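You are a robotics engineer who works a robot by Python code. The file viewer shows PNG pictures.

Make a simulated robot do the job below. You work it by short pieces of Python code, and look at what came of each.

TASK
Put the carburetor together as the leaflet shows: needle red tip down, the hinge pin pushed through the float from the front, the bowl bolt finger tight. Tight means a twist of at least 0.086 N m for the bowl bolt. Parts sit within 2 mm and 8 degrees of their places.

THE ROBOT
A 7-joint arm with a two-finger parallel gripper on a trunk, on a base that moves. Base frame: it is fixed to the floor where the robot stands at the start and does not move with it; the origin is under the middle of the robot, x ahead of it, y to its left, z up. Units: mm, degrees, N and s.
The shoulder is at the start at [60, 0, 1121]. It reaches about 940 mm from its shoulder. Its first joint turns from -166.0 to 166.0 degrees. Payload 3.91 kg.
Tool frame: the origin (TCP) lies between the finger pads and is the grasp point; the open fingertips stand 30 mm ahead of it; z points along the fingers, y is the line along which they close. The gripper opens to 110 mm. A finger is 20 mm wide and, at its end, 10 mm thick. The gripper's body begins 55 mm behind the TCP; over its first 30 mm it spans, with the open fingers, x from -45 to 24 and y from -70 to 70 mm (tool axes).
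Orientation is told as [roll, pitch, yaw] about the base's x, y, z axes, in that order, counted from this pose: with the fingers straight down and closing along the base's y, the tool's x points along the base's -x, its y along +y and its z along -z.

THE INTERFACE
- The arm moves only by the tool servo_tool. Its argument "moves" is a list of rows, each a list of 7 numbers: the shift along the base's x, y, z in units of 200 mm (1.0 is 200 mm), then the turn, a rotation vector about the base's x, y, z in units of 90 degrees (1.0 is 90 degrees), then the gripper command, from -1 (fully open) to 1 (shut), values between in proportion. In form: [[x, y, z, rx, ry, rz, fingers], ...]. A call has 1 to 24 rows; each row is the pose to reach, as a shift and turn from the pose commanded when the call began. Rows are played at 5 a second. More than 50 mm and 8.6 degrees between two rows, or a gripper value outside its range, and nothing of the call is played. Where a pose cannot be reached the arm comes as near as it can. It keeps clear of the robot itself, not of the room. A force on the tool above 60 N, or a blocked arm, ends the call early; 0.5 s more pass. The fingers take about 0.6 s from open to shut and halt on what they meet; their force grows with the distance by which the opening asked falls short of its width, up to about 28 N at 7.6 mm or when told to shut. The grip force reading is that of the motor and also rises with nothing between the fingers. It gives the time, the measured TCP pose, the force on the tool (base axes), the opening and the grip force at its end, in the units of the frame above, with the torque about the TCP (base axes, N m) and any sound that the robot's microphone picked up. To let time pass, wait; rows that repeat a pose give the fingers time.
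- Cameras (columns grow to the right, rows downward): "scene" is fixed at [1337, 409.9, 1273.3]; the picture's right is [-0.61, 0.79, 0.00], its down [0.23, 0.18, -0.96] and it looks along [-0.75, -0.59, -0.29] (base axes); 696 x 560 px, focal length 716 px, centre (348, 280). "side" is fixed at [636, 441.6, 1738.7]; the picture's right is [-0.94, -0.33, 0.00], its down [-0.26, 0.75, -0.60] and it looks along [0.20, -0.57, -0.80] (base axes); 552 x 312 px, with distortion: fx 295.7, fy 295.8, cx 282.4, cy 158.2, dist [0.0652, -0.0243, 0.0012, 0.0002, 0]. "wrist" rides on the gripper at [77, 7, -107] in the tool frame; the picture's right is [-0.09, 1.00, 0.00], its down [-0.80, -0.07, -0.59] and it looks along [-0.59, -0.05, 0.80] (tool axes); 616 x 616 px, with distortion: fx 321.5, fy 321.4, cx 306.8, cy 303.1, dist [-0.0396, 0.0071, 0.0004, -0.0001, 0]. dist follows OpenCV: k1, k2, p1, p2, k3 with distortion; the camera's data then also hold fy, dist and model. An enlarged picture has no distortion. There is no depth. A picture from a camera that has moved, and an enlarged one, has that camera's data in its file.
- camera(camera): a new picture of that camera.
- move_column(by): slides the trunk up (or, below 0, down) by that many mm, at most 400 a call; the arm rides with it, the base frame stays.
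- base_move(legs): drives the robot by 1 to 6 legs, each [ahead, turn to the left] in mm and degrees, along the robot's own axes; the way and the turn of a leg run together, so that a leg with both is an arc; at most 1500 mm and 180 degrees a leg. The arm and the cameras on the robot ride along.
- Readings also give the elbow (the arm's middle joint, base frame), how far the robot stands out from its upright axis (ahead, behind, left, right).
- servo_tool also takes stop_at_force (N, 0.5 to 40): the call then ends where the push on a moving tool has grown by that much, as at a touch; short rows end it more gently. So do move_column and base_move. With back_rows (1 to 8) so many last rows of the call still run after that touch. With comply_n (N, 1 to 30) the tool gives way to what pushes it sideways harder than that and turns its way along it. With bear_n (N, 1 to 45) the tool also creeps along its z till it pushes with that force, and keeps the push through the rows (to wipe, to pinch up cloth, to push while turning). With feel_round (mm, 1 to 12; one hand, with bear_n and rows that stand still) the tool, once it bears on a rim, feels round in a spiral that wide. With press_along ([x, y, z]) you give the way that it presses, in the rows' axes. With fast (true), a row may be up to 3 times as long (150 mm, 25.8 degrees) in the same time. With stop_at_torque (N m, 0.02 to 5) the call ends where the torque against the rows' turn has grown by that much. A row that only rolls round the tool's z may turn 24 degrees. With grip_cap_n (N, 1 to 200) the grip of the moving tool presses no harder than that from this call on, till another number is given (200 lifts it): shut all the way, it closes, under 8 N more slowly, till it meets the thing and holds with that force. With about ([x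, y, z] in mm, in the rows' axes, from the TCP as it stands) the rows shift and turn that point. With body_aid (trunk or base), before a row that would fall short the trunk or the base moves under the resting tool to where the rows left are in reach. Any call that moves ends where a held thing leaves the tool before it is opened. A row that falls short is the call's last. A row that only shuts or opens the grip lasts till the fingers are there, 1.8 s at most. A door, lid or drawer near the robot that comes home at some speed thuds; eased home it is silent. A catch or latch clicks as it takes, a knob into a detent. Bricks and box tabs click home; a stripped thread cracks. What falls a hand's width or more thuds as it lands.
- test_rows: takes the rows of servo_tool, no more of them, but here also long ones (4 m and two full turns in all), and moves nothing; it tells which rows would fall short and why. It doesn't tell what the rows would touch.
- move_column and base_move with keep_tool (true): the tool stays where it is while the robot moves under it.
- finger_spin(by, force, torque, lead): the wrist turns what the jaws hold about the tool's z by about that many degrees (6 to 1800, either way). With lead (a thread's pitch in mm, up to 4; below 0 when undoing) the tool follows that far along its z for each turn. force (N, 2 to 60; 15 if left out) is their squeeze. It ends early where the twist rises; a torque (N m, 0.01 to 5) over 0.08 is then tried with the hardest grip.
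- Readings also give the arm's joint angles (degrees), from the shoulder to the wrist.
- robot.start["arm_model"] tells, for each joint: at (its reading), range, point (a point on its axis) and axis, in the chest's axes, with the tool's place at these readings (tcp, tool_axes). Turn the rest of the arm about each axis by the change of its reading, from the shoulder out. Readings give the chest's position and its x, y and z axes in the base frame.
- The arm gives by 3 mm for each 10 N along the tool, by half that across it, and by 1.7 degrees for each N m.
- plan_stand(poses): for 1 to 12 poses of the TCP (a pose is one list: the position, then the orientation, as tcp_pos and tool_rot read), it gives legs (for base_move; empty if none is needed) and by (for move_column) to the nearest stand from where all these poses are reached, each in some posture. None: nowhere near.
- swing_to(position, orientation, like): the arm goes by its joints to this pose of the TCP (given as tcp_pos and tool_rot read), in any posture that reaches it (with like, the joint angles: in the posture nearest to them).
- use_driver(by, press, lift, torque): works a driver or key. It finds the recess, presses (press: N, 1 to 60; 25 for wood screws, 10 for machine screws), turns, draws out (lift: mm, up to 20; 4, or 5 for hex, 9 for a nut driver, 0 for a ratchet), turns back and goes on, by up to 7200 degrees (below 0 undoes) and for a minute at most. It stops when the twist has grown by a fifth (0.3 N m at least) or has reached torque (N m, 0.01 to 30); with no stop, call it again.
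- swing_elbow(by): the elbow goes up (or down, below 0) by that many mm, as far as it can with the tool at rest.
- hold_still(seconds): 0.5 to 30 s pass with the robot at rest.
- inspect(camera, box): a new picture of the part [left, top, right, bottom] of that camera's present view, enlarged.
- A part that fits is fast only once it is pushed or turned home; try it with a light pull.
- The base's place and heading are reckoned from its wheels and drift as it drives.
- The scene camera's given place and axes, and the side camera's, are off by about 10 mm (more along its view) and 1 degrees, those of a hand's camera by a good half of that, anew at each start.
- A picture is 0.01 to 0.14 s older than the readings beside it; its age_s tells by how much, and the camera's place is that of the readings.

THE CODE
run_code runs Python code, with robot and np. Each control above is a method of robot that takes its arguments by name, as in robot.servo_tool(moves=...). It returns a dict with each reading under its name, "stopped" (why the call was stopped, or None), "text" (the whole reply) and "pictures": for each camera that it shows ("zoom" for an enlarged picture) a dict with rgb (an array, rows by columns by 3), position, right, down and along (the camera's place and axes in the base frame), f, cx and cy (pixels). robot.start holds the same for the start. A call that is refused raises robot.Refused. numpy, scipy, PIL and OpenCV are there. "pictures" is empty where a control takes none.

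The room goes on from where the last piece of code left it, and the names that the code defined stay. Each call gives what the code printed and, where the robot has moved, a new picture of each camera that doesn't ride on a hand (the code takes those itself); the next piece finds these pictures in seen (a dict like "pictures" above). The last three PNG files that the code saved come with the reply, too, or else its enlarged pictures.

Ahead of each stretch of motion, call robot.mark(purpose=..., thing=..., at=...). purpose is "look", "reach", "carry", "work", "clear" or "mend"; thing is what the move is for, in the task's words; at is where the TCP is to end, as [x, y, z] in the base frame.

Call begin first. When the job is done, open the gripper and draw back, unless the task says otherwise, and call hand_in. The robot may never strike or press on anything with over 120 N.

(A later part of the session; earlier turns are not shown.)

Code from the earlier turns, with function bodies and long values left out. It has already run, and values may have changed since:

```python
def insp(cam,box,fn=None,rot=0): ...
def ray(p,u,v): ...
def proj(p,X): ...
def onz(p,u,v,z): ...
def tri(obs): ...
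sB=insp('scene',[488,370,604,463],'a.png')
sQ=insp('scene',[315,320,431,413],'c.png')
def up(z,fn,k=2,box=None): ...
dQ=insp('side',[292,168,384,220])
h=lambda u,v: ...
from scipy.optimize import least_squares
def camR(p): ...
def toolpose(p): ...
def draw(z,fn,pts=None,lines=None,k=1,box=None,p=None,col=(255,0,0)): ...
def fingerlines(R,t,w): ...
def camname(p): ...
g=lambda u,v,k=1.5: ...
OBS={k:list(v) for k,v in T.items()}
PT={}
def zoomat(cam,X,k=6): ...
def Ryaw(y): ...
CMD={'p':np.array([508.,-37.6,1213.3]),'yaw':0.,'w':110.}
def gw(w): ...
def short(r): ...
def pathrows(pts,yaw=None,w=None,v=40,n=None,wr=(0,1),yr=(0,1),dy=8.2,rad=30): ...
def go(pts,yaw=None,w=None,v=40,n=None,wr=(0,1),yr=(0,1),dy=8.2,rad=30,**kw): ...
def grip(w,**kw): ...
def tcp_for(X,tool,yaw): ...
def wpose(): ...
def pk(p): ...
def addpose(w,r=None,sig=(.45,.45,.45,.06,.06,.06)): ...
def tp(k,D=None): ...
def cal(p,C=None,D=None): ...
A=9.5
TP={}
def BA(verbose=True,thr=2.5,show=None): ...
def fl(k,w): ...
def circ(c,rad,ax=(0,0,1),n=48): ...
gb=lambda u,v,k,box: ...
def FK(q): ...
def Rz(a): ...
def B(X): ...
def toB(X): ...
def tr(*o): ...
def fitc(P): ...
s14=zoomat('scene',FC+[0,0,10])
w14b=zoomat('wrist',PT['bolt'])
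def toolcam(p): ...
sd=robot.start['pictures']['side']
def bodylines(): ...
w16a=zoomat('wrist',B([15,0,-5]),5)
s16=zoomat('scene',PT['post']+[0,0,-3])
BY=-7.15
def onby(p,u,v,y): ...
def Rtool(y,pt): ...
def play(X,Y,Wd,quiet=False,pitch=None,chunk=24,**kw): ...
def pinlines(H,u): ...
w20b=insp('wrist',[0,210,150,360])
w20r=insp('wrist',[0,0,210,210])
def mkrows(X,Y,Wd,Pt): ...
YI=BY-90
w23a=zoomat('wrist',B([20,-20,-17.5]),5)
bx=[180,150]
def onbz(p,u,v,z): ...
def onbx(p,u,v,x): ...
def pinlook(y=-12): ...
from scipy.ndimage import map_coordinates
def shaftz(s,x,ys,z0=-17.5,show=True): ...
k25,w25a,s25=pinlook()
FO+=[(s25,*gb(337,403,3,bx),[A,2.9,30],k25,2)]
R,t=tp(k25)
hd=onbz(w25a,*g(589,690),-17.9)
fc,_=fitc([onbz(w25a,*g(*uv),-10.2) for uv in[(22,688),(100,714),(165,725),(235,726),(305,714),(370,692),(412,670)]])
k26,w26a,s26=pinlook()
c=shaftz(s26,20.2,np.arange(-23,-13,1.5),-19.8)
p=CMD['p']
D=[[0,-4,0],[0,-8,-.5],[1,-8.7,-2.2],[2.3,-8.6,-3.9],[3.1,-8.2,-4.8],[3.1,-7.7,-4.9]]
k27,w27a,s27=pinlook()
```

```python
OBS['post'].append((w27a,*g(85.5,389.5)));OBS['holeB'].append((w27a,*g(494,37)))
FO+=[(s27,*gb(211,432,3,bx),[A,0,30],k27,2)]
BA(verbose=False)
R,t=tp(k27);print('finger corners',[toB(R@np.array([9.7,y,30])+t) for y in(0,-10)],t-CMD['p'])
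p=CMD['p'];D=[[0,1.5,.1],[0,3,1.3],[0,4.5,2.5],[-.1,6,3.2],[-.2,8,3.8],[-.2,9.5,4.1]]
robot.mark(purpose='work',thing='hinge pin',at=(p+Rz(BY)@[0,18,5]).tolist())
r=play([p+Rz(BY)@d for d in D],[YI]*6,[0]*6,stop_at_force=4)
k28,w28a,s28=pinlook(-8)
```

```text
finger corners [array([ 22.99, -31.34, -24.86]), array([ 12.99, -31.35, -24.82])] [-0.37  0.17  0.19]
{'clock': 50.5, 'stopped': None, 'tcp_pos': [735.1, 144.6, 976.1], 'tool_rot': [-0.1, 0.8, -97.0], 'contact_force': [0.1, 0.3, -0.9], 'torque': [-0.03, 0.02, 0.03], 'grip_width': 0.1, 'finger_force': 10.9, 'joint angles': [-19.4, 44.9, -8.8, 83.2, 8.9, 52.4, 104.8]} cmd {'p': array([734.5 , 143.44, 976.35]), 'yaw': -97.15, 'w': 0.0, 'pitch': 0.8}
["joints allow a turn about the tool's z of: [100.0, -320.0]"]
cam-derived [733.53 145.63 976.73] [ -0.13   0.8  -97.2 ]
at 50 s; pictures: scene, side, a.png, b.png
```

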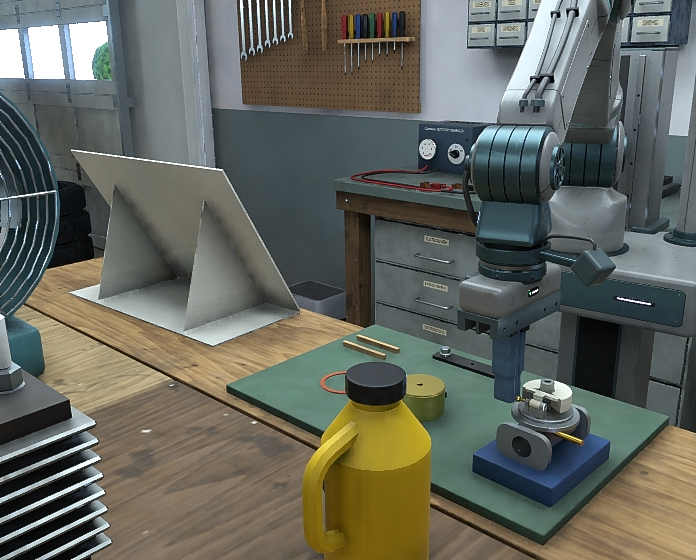

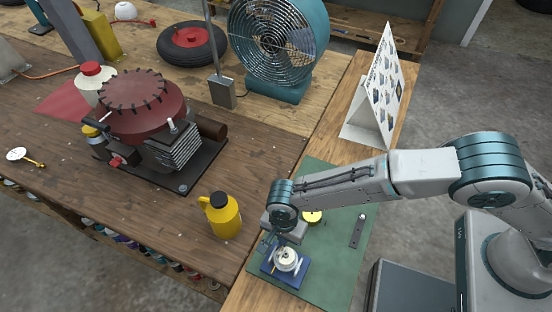

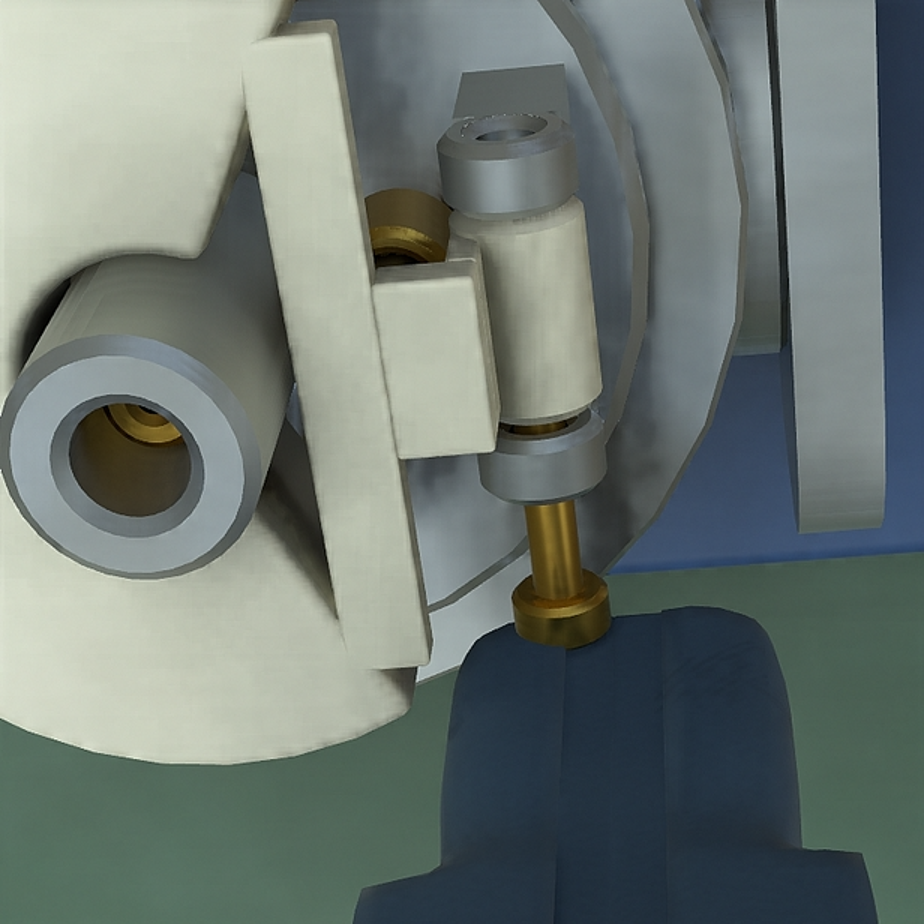

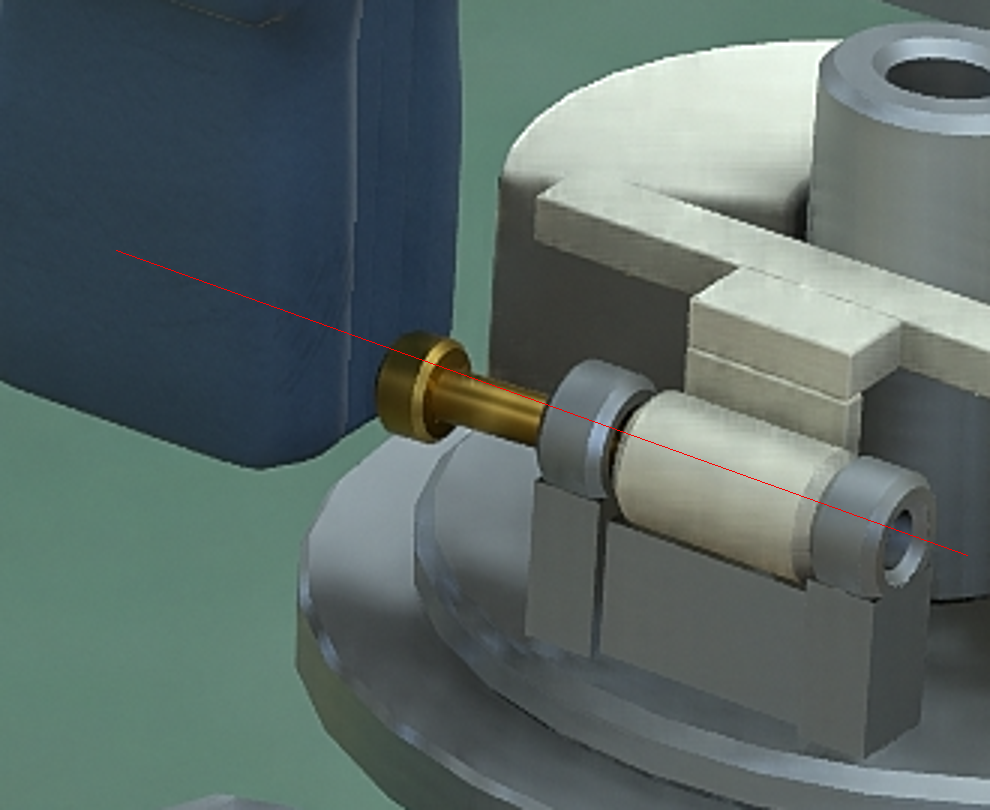

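```python
OBS['post'].append((w28a,*g(127,464)));OBS['pBo'].append((w28a,*g(564,64)));OBS['pBr'].append((w28a,*g(463,73)))
BA(verbose=False)
axis=[B([[19.9,-40,-17.5],[19.9,14,-17.5]])]
hd,e=tri([(cal(w28a),*g(561,610)),(cal(s28),*gb(423,387,3,bx))]);hd=toB(hd);print('head',hd,e)
R,t=tp(k28);print('finger corners',[toB(R@np.array([9.7,y,30])+t) for y in(0,-10)],t-CMD['p'])
rem=-12.0-hd[1];print(rem)
p=CMD['p'];D=[[.1,1.2,.25],[.2,2.5,.45],[.3,4,.6],[.3,5.5,.65],[.3,rem,.7],[.3,rem+.7,.7]]
r=play([p+Rz(BY)@d for d in D],[YI]*6,[0]*6,stop_at_force=5)
k29,w29a,s29=pinlook(-4)
```

```text
head [ 19.98 -19.59 -18.72] [0.021689436191786912, 0.021689436191772916]
finger corners [array([ 23.12, -21.12, -20.74]), array([ 13.12, -21.13, -20.72])] [-0.01  0.9   0.2 ]
7.589952124320817
{'clock': 51.9, 'stopped': None, 'tcp_pos': [735.2, 151.8, 976.6], 'tool_rot': [-0.1, 0.8, -97.0], 'contact_force': [-0.4, -0.3, 0.3], 'torque': [0.01, -0.02, -0.03], 'grip_width': 0.1, 'finger_force': 11.0, 'joint angles': [-20.0, 45.2, -8.8, 82.5, 8.9, 52.8, 105.5]} cmd {'p': array([735.83, 151.63, 977.05]), 'yaw': -97.15, 'w': 0.0, 'pitch': 0.8}
["joints allow a turn about the tool's z of: [90.0, -320.0]"]
cam-derived [735.22 151.85 977.4 ] [ -0.14   0.82 -97.12]
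at 52 s; pictures: scene, side, a.png, b.png
```

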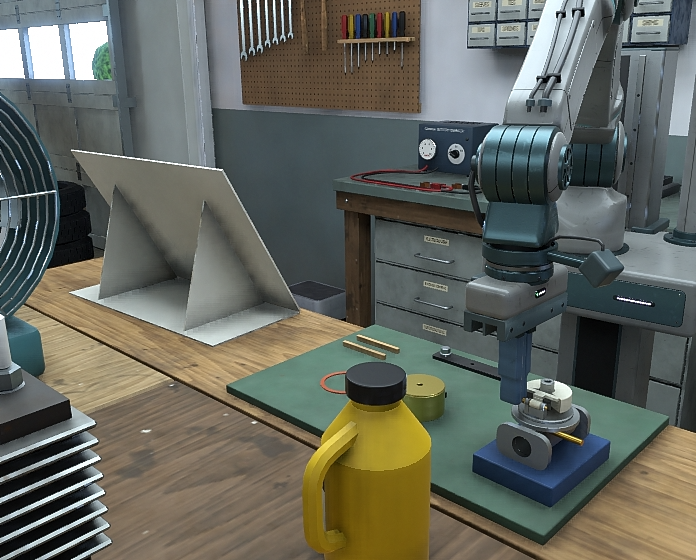

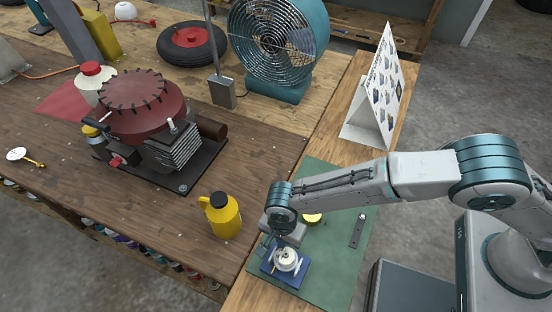

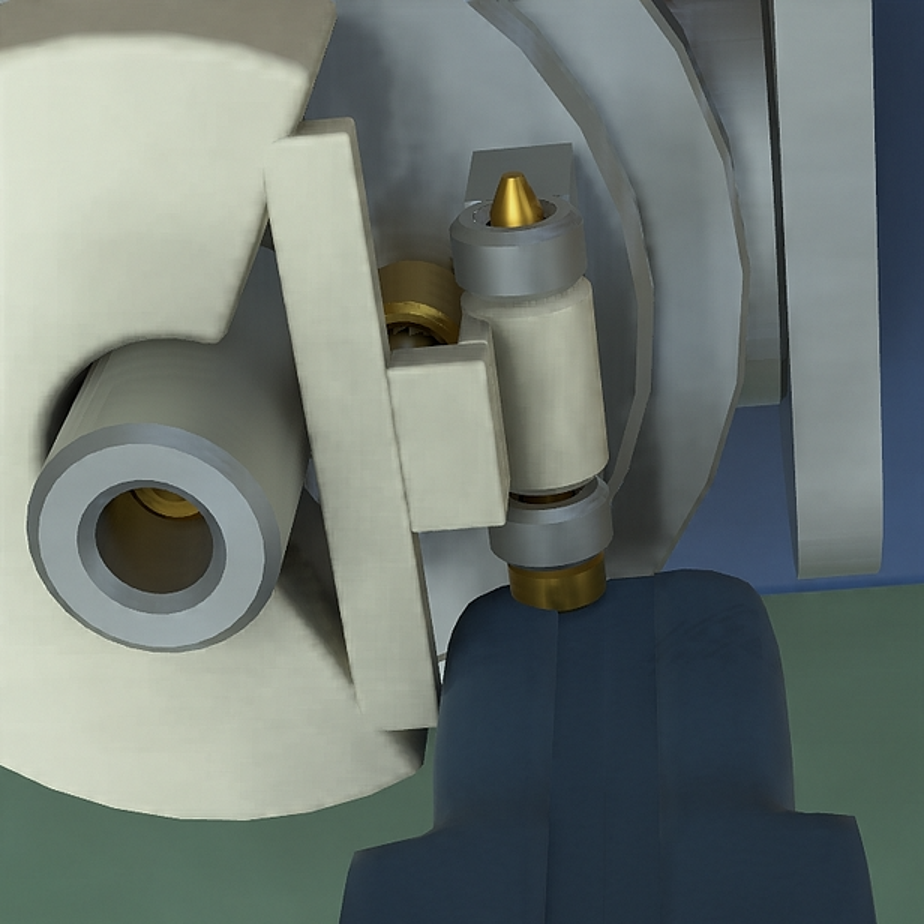

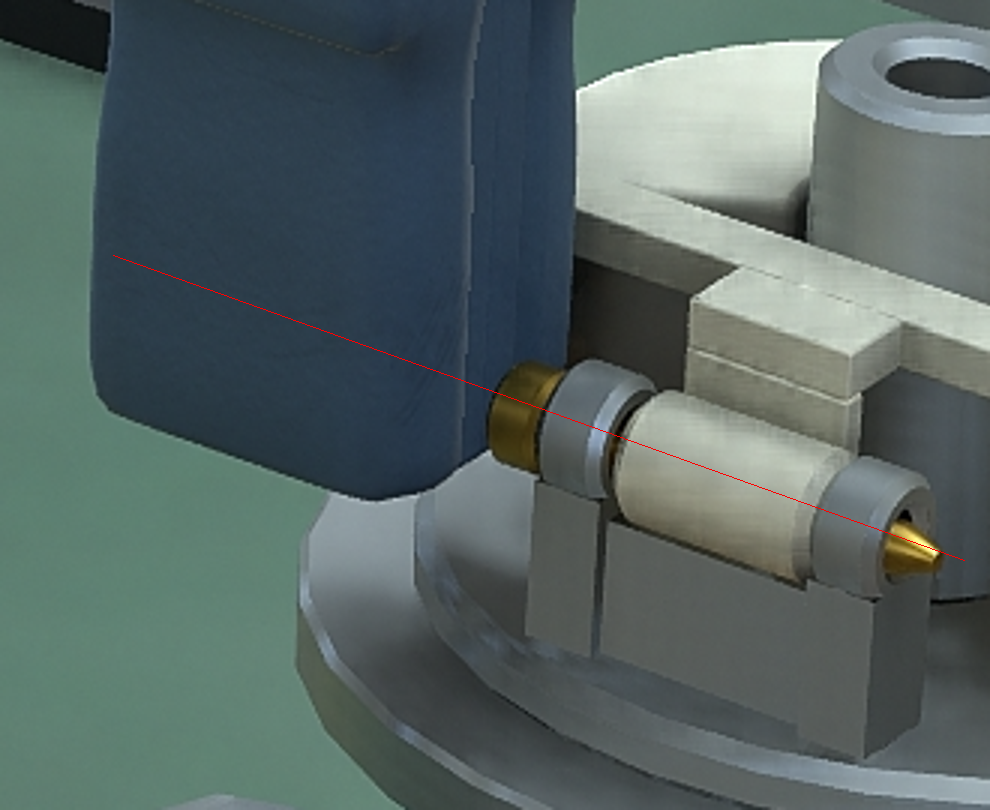

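```python
print('tip',onbx(s29,*gb(938,559,3,bx),19.9))
MAT=871.65
for z in(873.2,873.7,874.2):
    print(z,'outer',fitc([onz(cal(w20r),*g(*uv),z) for uv in[(86,215),(157,305),(236,387),(317,452),(395,497),(476,530),(552,547),(624,547),(690,530),(750,499),(799,452),(839,389),(866,313),(881,221),(880,113)]])[0],
     'inner',fitc([onz(cal(w20r),*g(*uv),z) for uv in[(130,195),(196,278),(265,348),(335,404),(404,448),(473,476),(540,492),(602,492),(662,477),(713,448),(757,406),(792,348),(815,279),(825,199),(821,107)]])[0],
     'side',fitc([onz(cal(dQ),*h(*uv),z) for uv in[(250,241),(360,148),(482,255),(372,347)]])[0],
     'scene',fitc([onz(cal(sQ),*uv,z) for uv in[(33,375),(48,347),(85,325),(130,313),(180,309),(42,398),(75,418),(120,432),(180,438)]])[0])
for z in(-29.5,): print('spigot top',fitc([onbz(w16a,*g(*uv),z) for uv in[(148,450),(160,380),(190,315),(237,259),(296,214),(363,184),(436,170),(510,170),(583,187),(648,217),(706,263),(752,320),(786,390),(803,465),(798,540)]]))
for z in(-32,-32.5,-33,-33.5): print(z,'disc',fitc([onbz(w16a,*g(*uv),z) for uv in[(70,420),(88,334),(125,255),(177,183),(243,125),(322,82),(412,55),(505,52),(596,70),(680,108),(755,165),(815,240),(858,325),(882,430)]])[0],
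   fitc([onbz(s16,*g(*uv),z) for uv in[(206,660),(225,705),(275,745),(350,780),(440,801),(540,810),(640,806),(725,787),(785,757),(815,715),(800,660)]])[0])
L=[circ(B([0,0,-29.5]),26.3),circ(B([0,0,-32.5]),27.2),circ(B([0,0,-32.5]),33)]
draw(s16,'a.png',lines=L,p=cal(s16),k=2.2,box=[120,300,570,560])
BW=PT['bowl'];print(BW)
L=[circ(BW,29.3),circ(BW,4),circ([*BW[:2],MAT],30)]
draw(s14,'b.png',lines=L,p=cal(s14),k=3,box=[0,280,300,560]);draw(w20b,'c.png',lines=L,p=cal(w20b),k=1.5)
```

```text
tip [ 19.9   12.41 -17.98]
873.2 outer [ 679.35 -106.13   32.11] inner [ 679.24 -106.11   27.74] side [ 679.41 -106.29   32.58] scene [ 678.77 -106.7    32.22]
873.7 outer [ 679.14 -106.22   31.99] inner [ 679.03 -106.21   27.64] side [ 679.38 -105.98   32.56] scene [ 679.6  -106.05   32.18]
874.2 outer [ 678.92 -106.32   31.87] inner [ 678.81 -106.3    27.54] side [ 679.36 -105.66   32.54] scene [ 680.42 -105.4    32.14]
spigot top (array([ 0.15,  0.23, 26.02]), array([-0.23, -0.04,  0.07,  0.05,  0.11,  0.12,  0.04,  0.07,  0.01,
       -0.02, -0.15, -0.23, -0.18,  0.11,  0.28]))
-32 disc [ 1.56 -0.12 31.96] [ 2.9   0.5  33.55]
-32.5 disc [ 1.33 -0.1  32.05] [ 2.03  0.04 33.6 ]
-33 disc [ 1.11 -0.08 32.14] [ 1.17 -0.43 33.65]
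-33.5 disc [ 0.89 -0.06 32.23] [ 0.3  -0.89 33.7 ]
[685.8   11.54 905.39]
at 52 s; pictures: a.png, b.png, c.png
```

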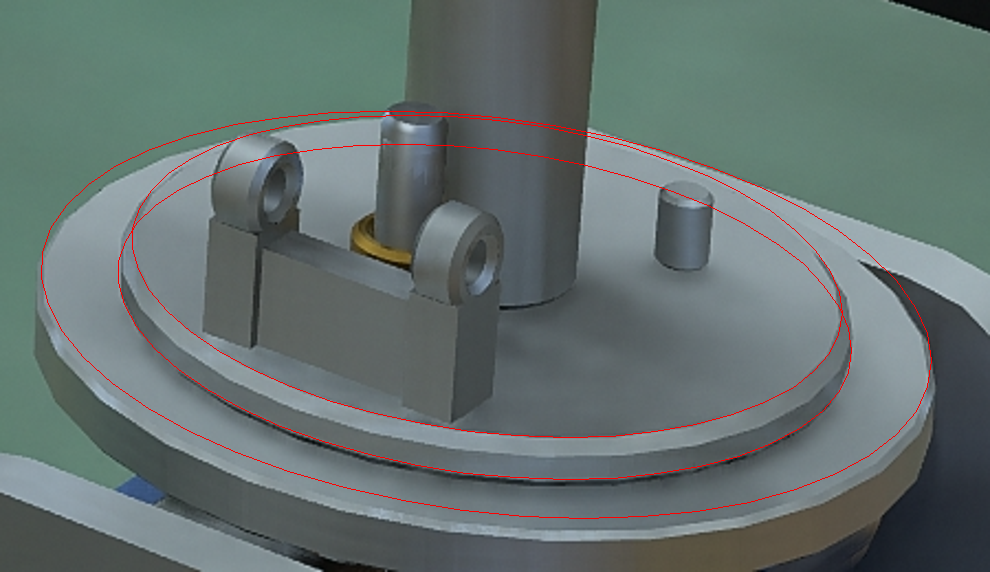

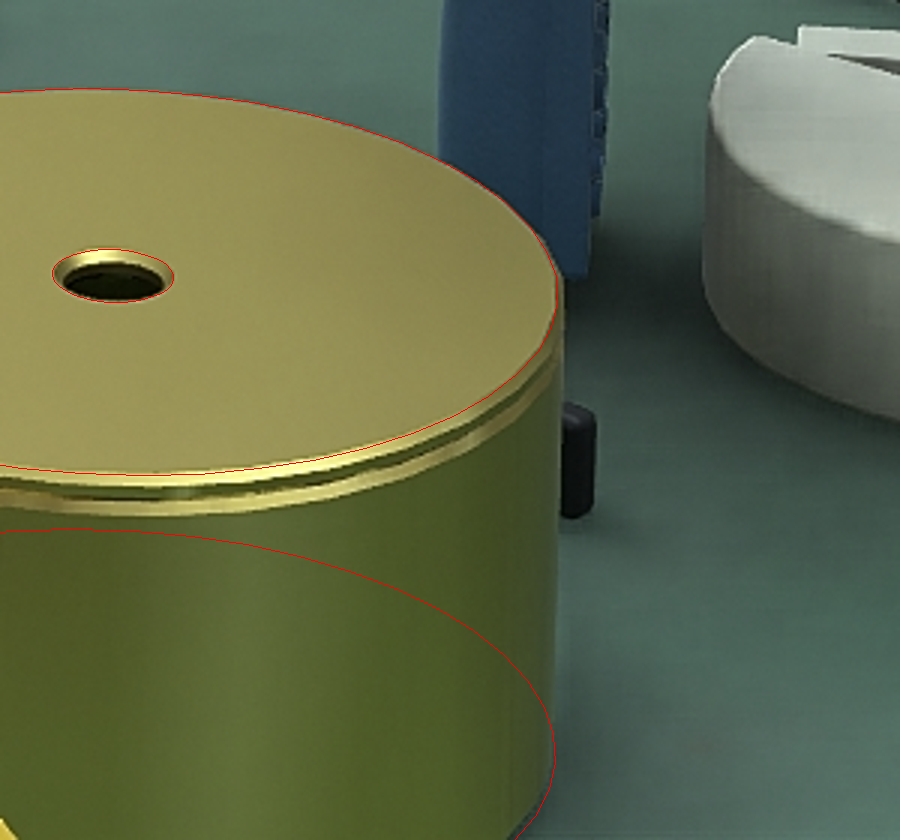

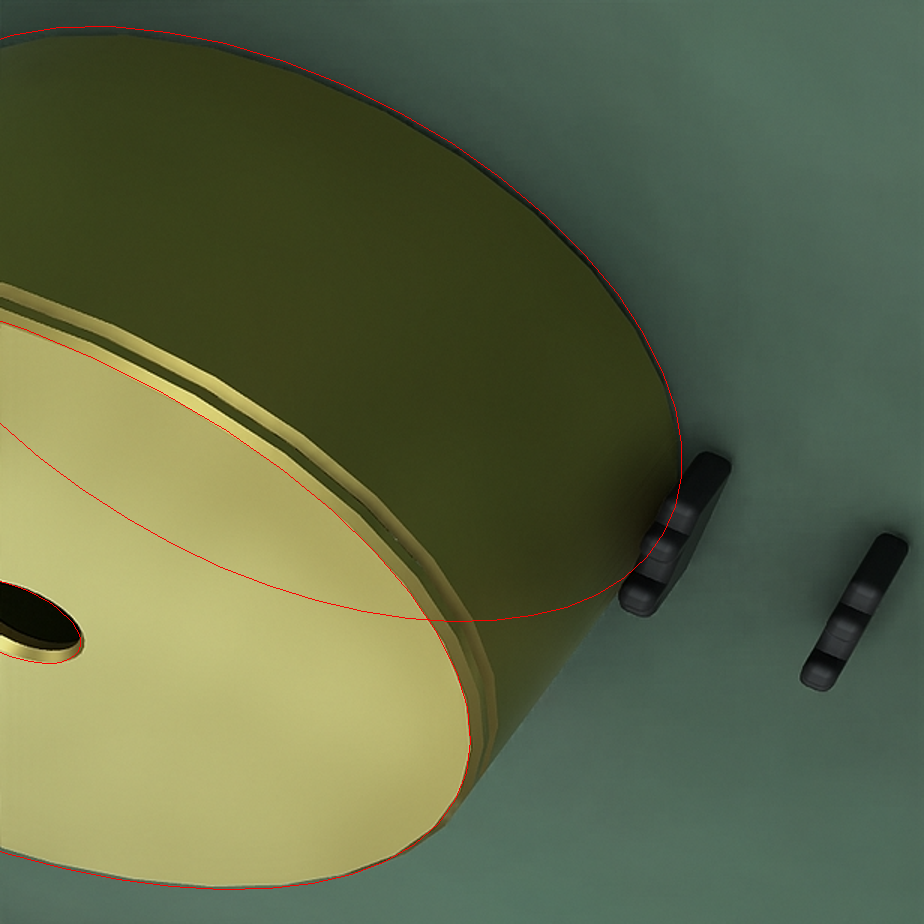

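```python
for z in(-32,-34,-36,-38): print(z,onbz(sB,200,356,z),onbz(w23a,*g(805,60),z),onbz(w29a,*g(876,100),z))
for z in(-33,-33.5,-34): print(z,fitc([onbz(s16,*gb(*uv,2.2,[120,300]),z) for uv in[(42,290),(60,335),(105,385),(180,435),(275,478),(385,510),(500,529),(615,533),(722,521),(812,497),(880,461),(920,412),(925,360),(895,305),(50,240),(90,195)]])[0])
hexp=[onz(cal(w14b),*g(*uv),PT['bolt'][2]) for uv in[(341,309),(506,307),(622,480),(577,644),(422,646),(304,484)]]
c=np.mean(hexp,0);print(c,[ (round(np.degrees(np.arctan2(*(q-c)[[1,0]])),1),round(np.linalg.norm(q-c),2)) for q in hexp])
print('leaflet corner',onz(cal(sd),340,137,866),onz(cal(sd),387,150,866))
```

```text
-32 [ 49.81   3.11 -32.  ] [ 41.43  -2.99 -32.  ] [ 41.67  11.41 -32.  ]
-34 [ 46.62   1.27 -34.  ] [ 41.62  -3.48 -34.  ] [ 41.82  10.81 -34.  ]
-36 [ 43.43  -0.58 -36.  ] [ 41.82  -3.96 -36.  ] [ 41.97  10.22 -36.  ]
-38 [ 40.24  -2.42 -38.  ] [ 42.01  -4.45 -38.  ] [ 42.12   9.62 -38.  ]
-33 [ 1.16  0.65 32.72]
-33.5 [ 0.3   0.19 32.77]
-34 [-0.57 -0.27 32.81]
[534.94 -41.07 888.29] [(np.float64(-125.7), np.float64(5.91)), (np.float64(174.1), np.float64(5.92)), (np.float64(114.2), np.float64(5.91)), (np.float64(54.2), np.float64(5.9)), (np.float64(-6.0), np.float64(5.91)), (np.float64(-65.7), np.float64(5.89))]
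leaflet corner [ 672.51 -359.77  866.  ] [ 492.98 -353.7   866.  ]
at 52 s; pictures: none, as the robot has not moved
```

```python
RC=np.array([679.2,-106.2,873.6]);YG=-6.
G=np.array([679.2,-106.2,MAT+30])
robot.mark(purpose='reach',thing='gasket ring',at=G.tolist())
p=CMD['p']
X,Y,Wd=pathrows([p+Rz(BY)@[4,-50,3],G+[0,5,66],G+[0,0,5]],yaw=YG,w=77,v=40,wr=(.3,.75),yr=(.17,.95),rad=35,dy=8.4)
r=play(X,Y,Wd,pitch=0.)
w30=wpose();k30=addpose(w30,r)
w30a=zoomat('wrist',RC,3);draw(w30a,'a.png',lines=[circ(RC,32),circ(RC,27.65)]+fl(k30,r['grip_width']),p=cal(w30a),k=1.5)
s30=zoomat('scene',RC+[0,0,10]);draw(s30,'c.png',lines=fl(k30,r['grip_width']),p=cal(s30),k=1.5)
```

```text
{'clock': 55.9, 'stopped': None, 'tcp_pos': [679.7, -104.6, 906.8], 'tool_rot': [-0.1, 0.1, -6.2], 'contact_force': [0.3, 0.5, -0.1], 'torque': [0.02, 0.0, 0.01], 'grip_width': 77.0, 'finger_force': 0.1, 'joint angles': [19.8, 44.6, 11.5, 98.8, -13.3, 38.0, 5.1]} cmd {'p': array([ 679.2 , -106.2 ,  906.65]), 'yaw': -6.0, 'w': 77.0, 'pitch': 0.0}
["joints allow a turn about the tool's z of: [220.0, -210.0]"]
cam-derived [ 679.5  -105.6   908.09] [-0.04  0.15 -6.16]
at 56 s; pictures: scene, side, a.png, c.png
```

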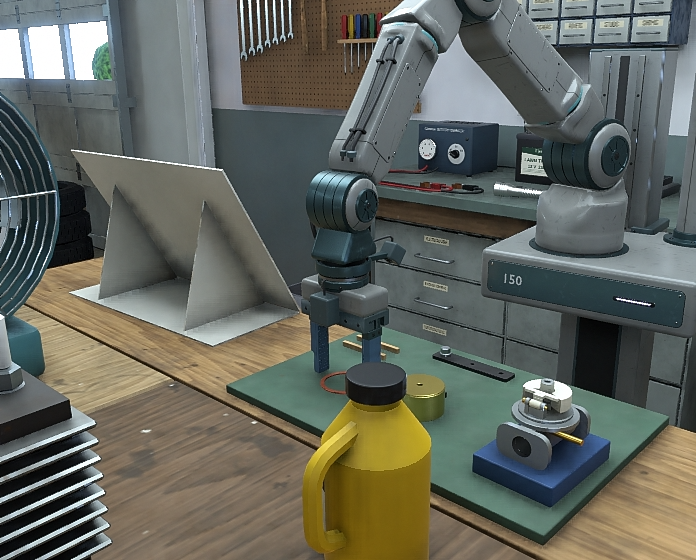

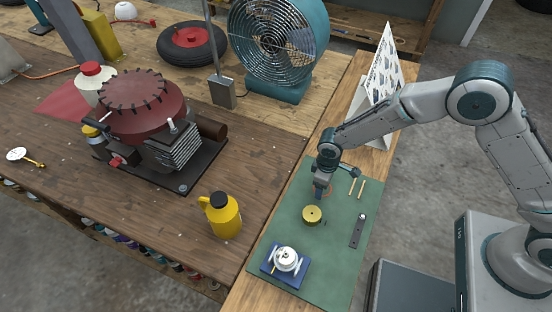

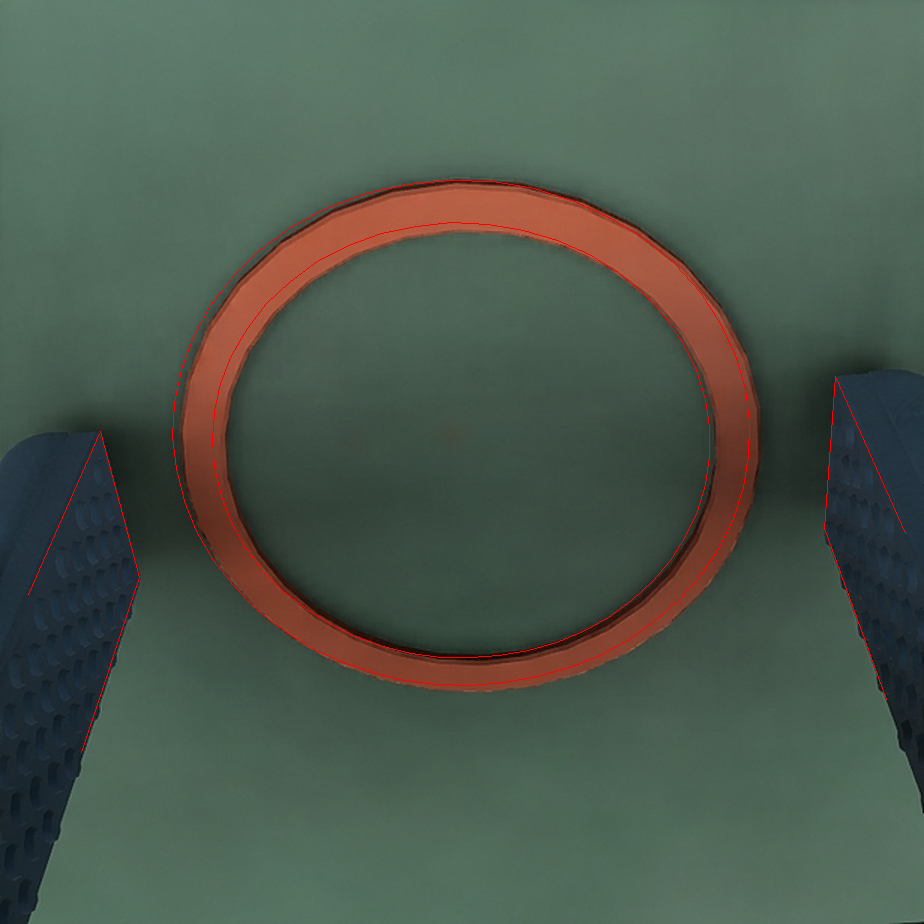

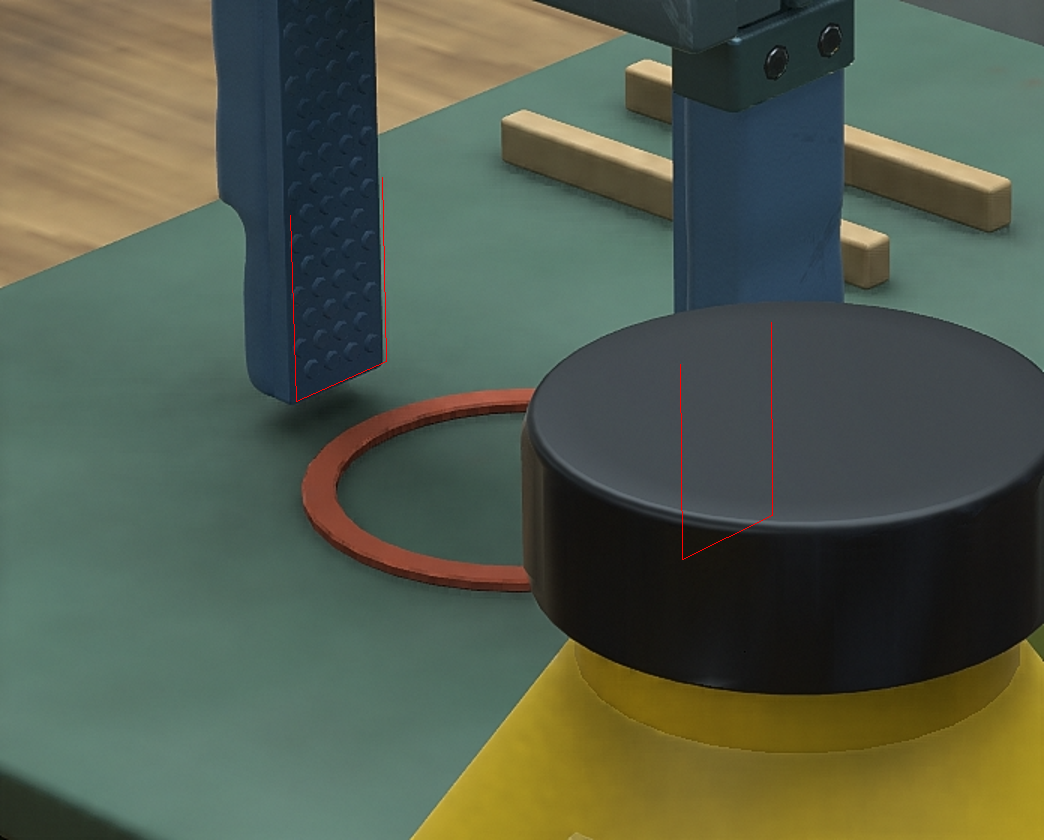

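```python
def ringfit(p,cam,c0,z,r0=32.2,angs=np.arange(0,360,6),inner=False):
    im=p['rgb'].astype(float);red=(im[...,0]-im[...,1])/(im.sum(-1)+20);P=[]
    for a in np.radians(angs):
        rs=np.arange(r0-2.3,r0+2.3,.02);X=np.c_[c0[0]+rs*np.cos(a),c0[1]+rs*np.sin(a),np.full(len(rs),z)];uv=proj(cam,X)
        b=map_coordinates(red,[uv[:,1],uv[:,0]],order=1);m=np.where(b>.07)[0]
        if len(m)>20:
            i=m[0] if inner else m[-1]
            if 0<i<len(rs)-1: P.append(X[i])
    P=np.array(P)[:,:2];s=least_squares(lambda x:np.linalg.norm(P-x[:2],axis=1)-x[2],[*c0[:2],r0],loss='soft_l1',f_scale=.15);return s.x,len(P),np.std(s.fun)
f=ringfit(w30a,toolcam(w30a),[0,0],34.3);print(f)
OBS['ring'].append((w30a,*proj(toolcam(w30a),[*f[0][:2],34.3])))
FO+=[(s30,*g(291,405),[-A,-39,30],k30,1.5),(s30,*g(383,365),[A,-39,30],k30,1.5)]
BA(verbose=False);R,t=tp(k30);print(t,PT['ring'],t-CMD['p'])
d=R@np.array([*f[0][:2],0]);d[2]=-(t[2]-30-MAT)-0.1;print(d)
p=CMD['p']
r=play([p+d*s for s in(.4,.8,1,1,1)],[YG]*5,[77]*5,stop_at_force=4)
s31=zoomat('scene',RC+[0,0,10]);draw(s31,'c.png',k=5,box=[130,200,330,380])
```

```text
(array([-0.64, -0.16, 32.54]), 60, np.float64(0.0974747738396271))
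[ 679.22 -105.91  906.75] [ 679.62 -106.15  872.52] [0.02 0.29 0.1 ]
[ 0.62 -0.23 -5.2 ]
{'clock': 57.0, 'stopped': None, 'tcp_pos': [680.1, -107.2, 902.4], 'tool_rot': [0.0, 0.1, -6.3], 'contact_force': [0.0, -0.4, 0.0], 'torque': [-0.02, -0.03, 0.02], 'grip_width': 77.0, 'finger_force': 0.1, 'joint angles': [19.6, 45.1, 11.3, 98.8, -13.4, 37.5, 5.2]} cmd {'p': array([ 679.82, -106.43,  901.45]), 'yaw': -6.0, 'w': 77.0, 'pitch': 0.0}
['mean force: [0.21, -0.19, -0.02]', "joints allow a turn about the tool's z of: [220.0, -210.0]"]
at 57 s; pictures: scene, side, c.png
```

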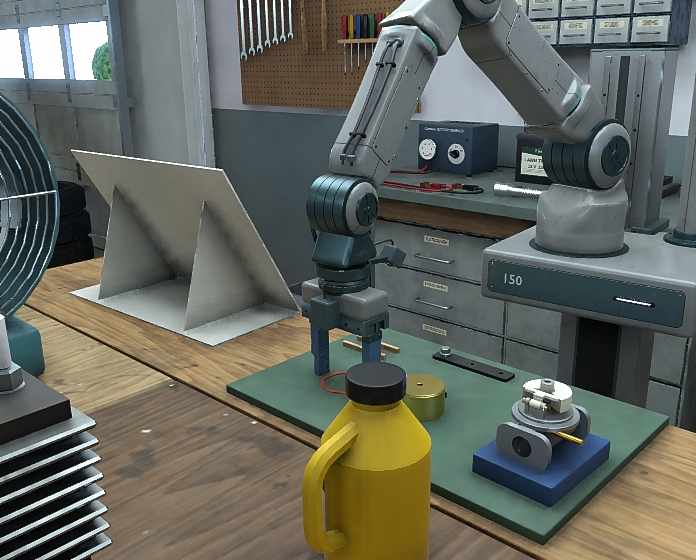

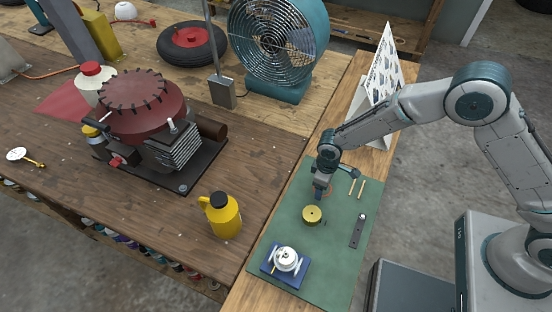

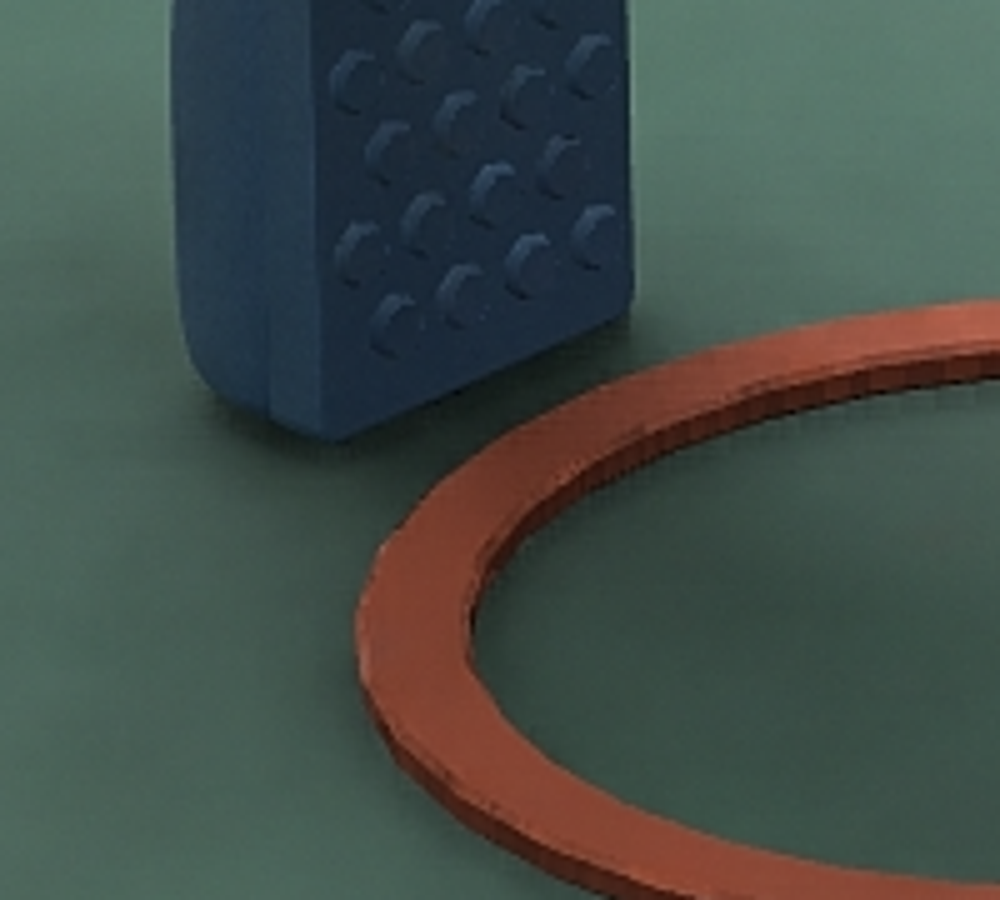

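```python
p=CMD['p']-[0,0,0.9]
r=play([p]*3,[YG]*3,[74,71,71],stop_at_force=5)
s31=zoomat('scene',RC+[0,0,10]);draw(s31,'b.png',k=5,box=[130,200,330,380])
```

```text
{'clock': 57.8, 'stopped': None, 'tcp_pos': [680.2, -106.9, 902.0], 'tool_rot': [0.0, 0.1, -6.1], 'contact_force': [-0.2, 0.2, 2.4], 'torque': [0.1, 0.0, 0.01], 'grip_width': 70.8, 'finger_force': 0.3, 'joint angles': [19.7, 45.2, 11.4, 98.7, -13.3, 37.5, 5.1]} cmd {'p': array([ 679.82, -106.43,  900.55]), 'yaw': -6.0, 'w': 71.0, 'pitch': 0.0}
['mean force: [0.34, 0.32, 1.81]', "joints allow a turn about the tool's z of: [220.0, -210.0]"]
at 58 s; pictures: scene, side, b.png
```

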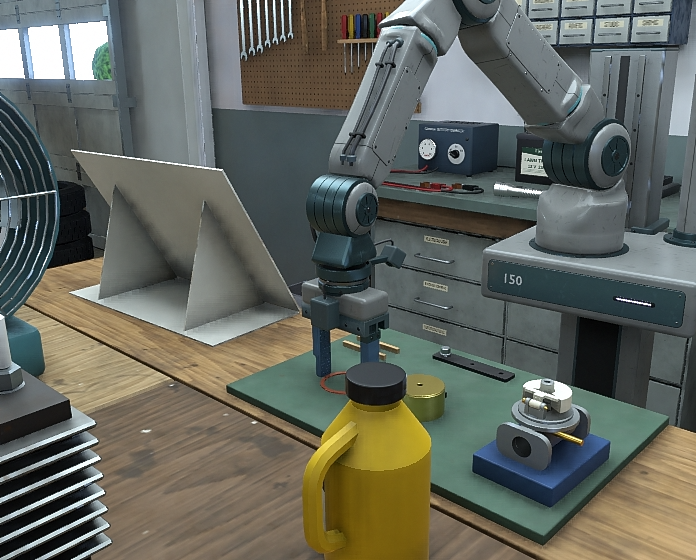

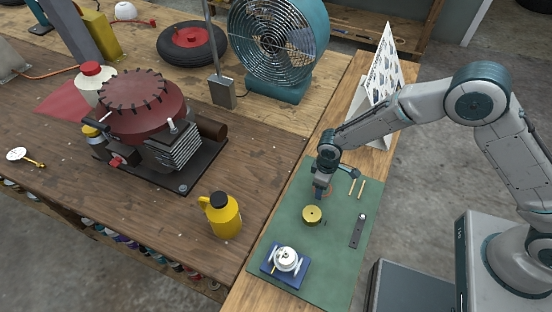

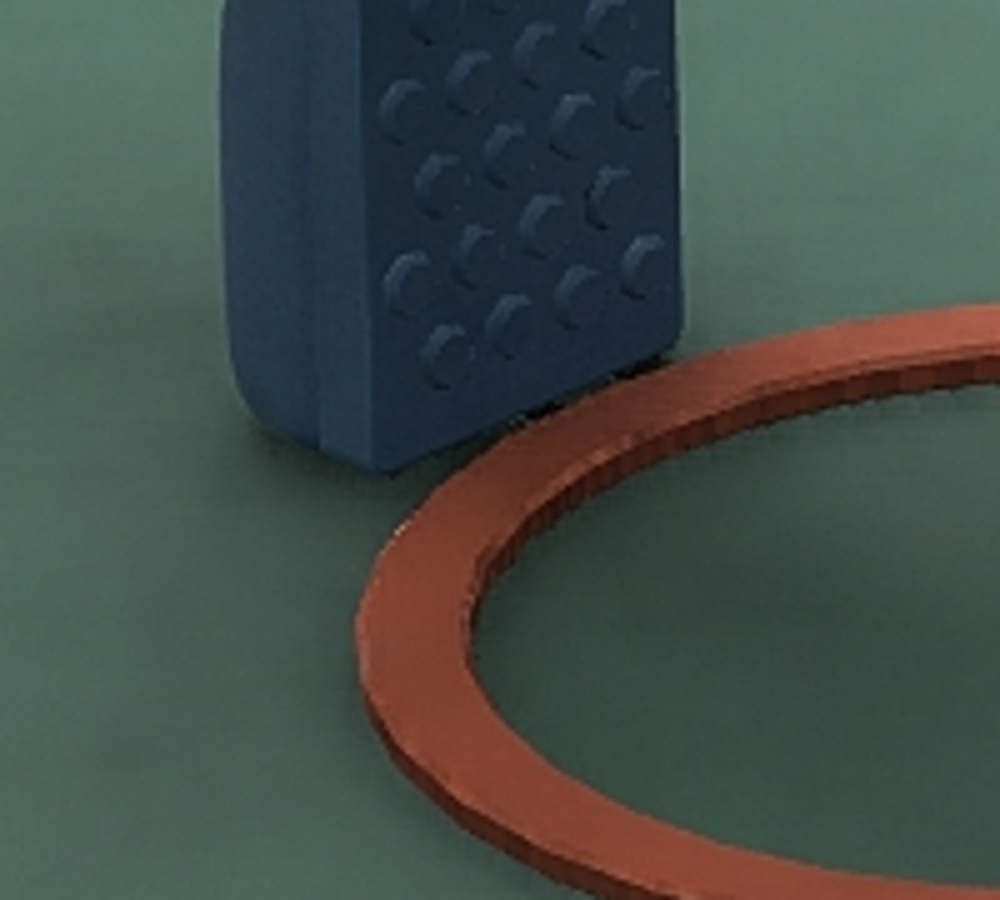

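```python
r=grip(0,grip_cap_n=7)
w32=wpose();k32=addpose(w32,r)
w32a=zoomat('wrist',RC,3.5);draw(w32a,'a.png',k=1.5)
s32=zoomat('scene',RC+[0,0,10]);draw(s32,'b.png',k=5,box=[130,200,330,380])
print(ringfit(w32a,toolcam(w32a),[0,0],29))
```

```text
{'clock': 58.6, 'stopped': None, 'tcp_pos': [680.1, -106.9, 902.0], 'tool_rot': [0.0, 0.0, -6.1], 'contact_force': [0.2, 0.9, 3.0], 'torque': [0.02, 0.02, 0.01], 'grip_width': 63.8, 'finger_force': 4.5, 'joint angles': [19.7, 45.2, 11.4, 98.8, -13.3, 37.4, 5.1]} cmd {'p': array([ 679.82, -106.43,  900.55]), 'yaw': -6.0, 'w': 0.0, 'pitch': 0.0}
['mean force: [0.47, 0.64, 2.54]', "joints allow a turn about the tool's z of: [220.0, -210.0]"]
cam-derived [ 678.65 -106.68  901.59] [-0.06 -0.   -6.25]
(array([ 0.14,  0.19, 32.62]), 60, np.float64(0.23778350554898506))
at 59 s; pictures: scene, side, a.png, b.png
```

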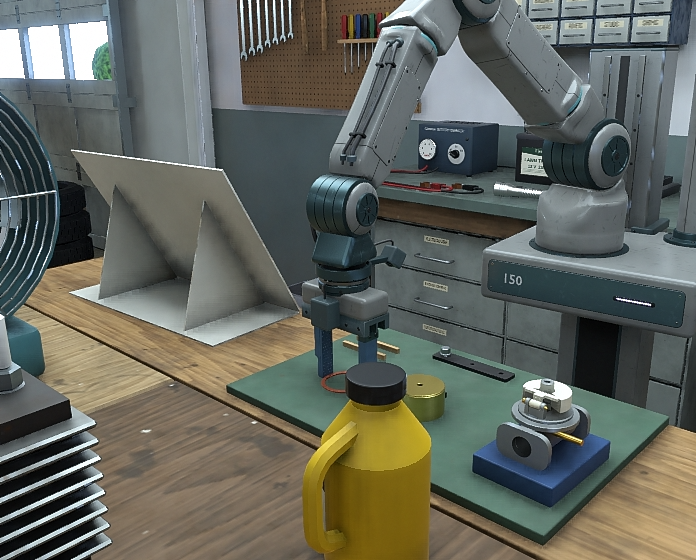

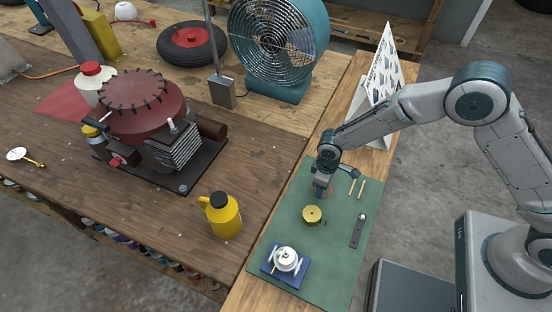

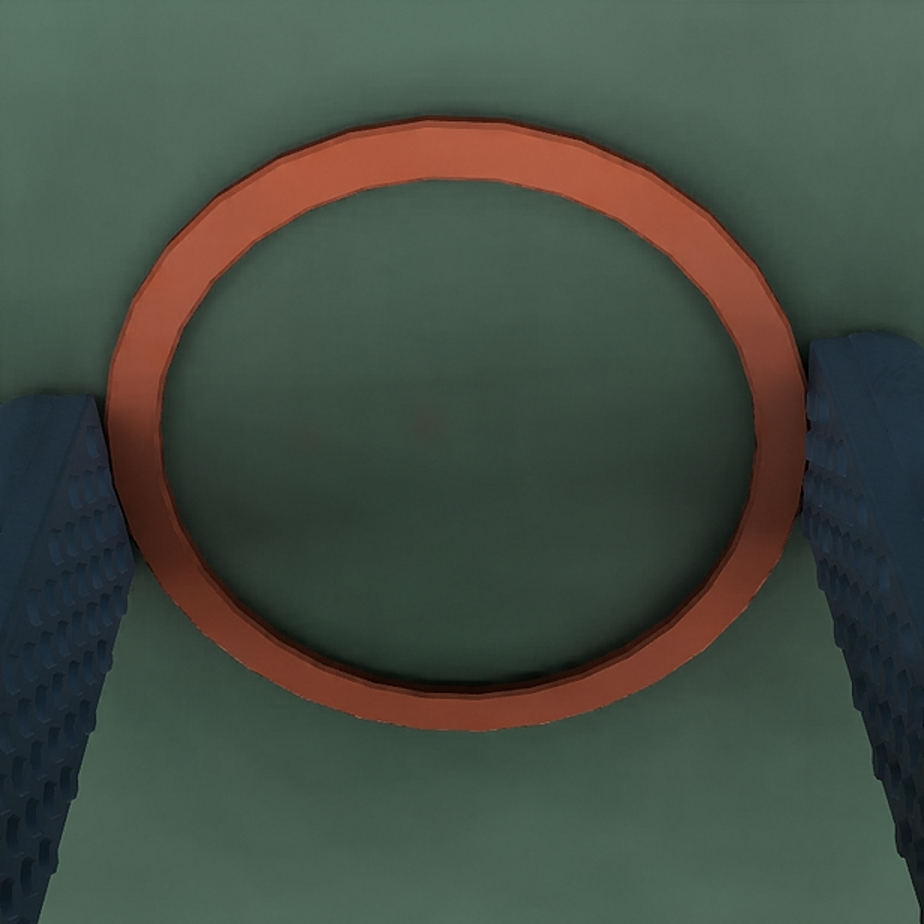

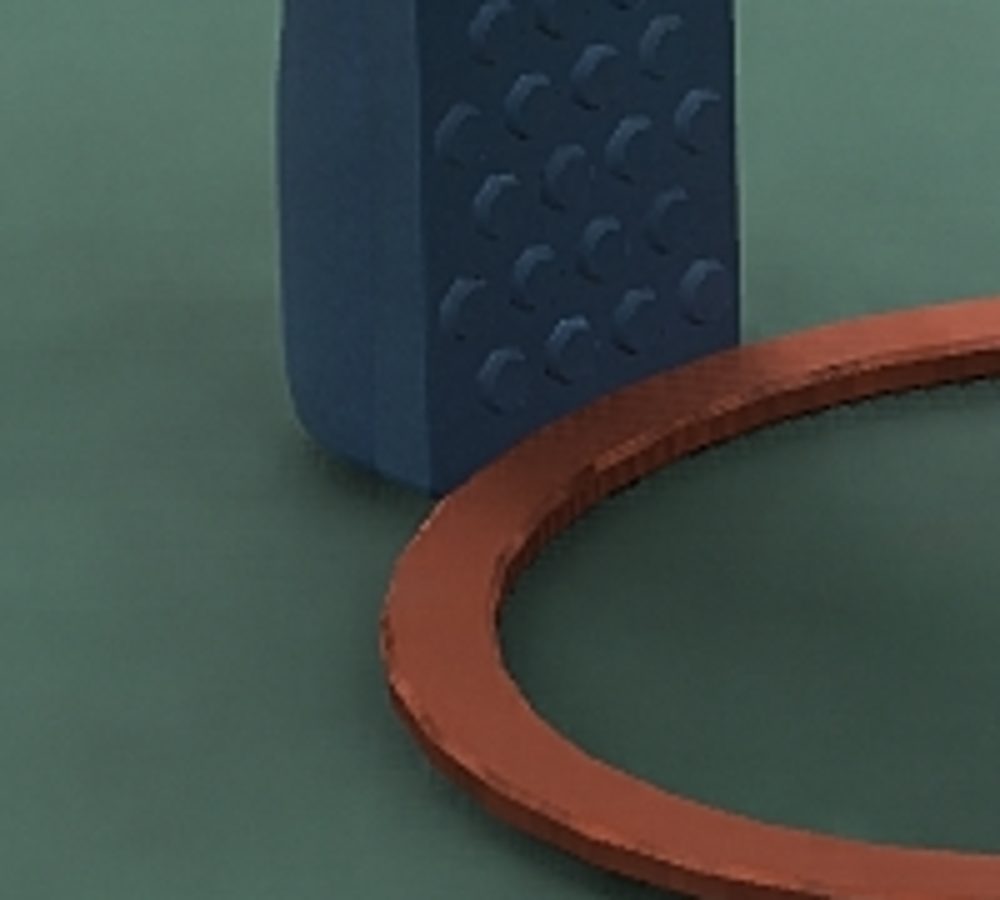

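```python
G=tcp_for(PT['post'],[0.1,0.1,30],YG)
robot.mark(purpose='carry',thing='gasket ring',at=(G-[0,0,33.5]).tolist())
p=CMD['p']
r=go([p+[0,0,80],G+[-6,-50,24],G+[0,0,20],G+[0,0,-2]],v=32,rad=40)
w33=wpose();k33=addpose(w33,r)
w33a=zoomat('wrist',PT['post']-[0,0,10],3.5);draw(w33a,'a.png',pts=[PT['post']],p=cal(w33a),k=1.5)
s33=zoomat('scene',PT['post']+[0,0,-10]);draw(s33,'b.png',k=1.5)
```

```text
{'clock': 62.3, 'stopped': None, 'tcp_pos': [716.1, 178.6, 996.9], 'tool_rot': [0.0, 0.0, -6.1], 'contact_force': [0.5, 0.6, -0.2], 'torque': [0.0, 0.0, 0.03], 'grip_width': 63.6, 'finger_force': 4.8, 'joint angles': [-8.4, 42.7, 14.5, 84.8, -12.1, 54.1, 32.4]} cmd {'p': array([715.44, 178.13, 995.42]), 'yaw': -6.0, 'w': 0.0, 'pitch': 0.0}
["joints allow a turn about the tool's z of: [180.0, -230.0]"]
cam-derived [714.71 177.91 996.6 ] [-0.03 -0.01 -6.15]
at 62 s; pictures: scene, side, a.png, b.png
```

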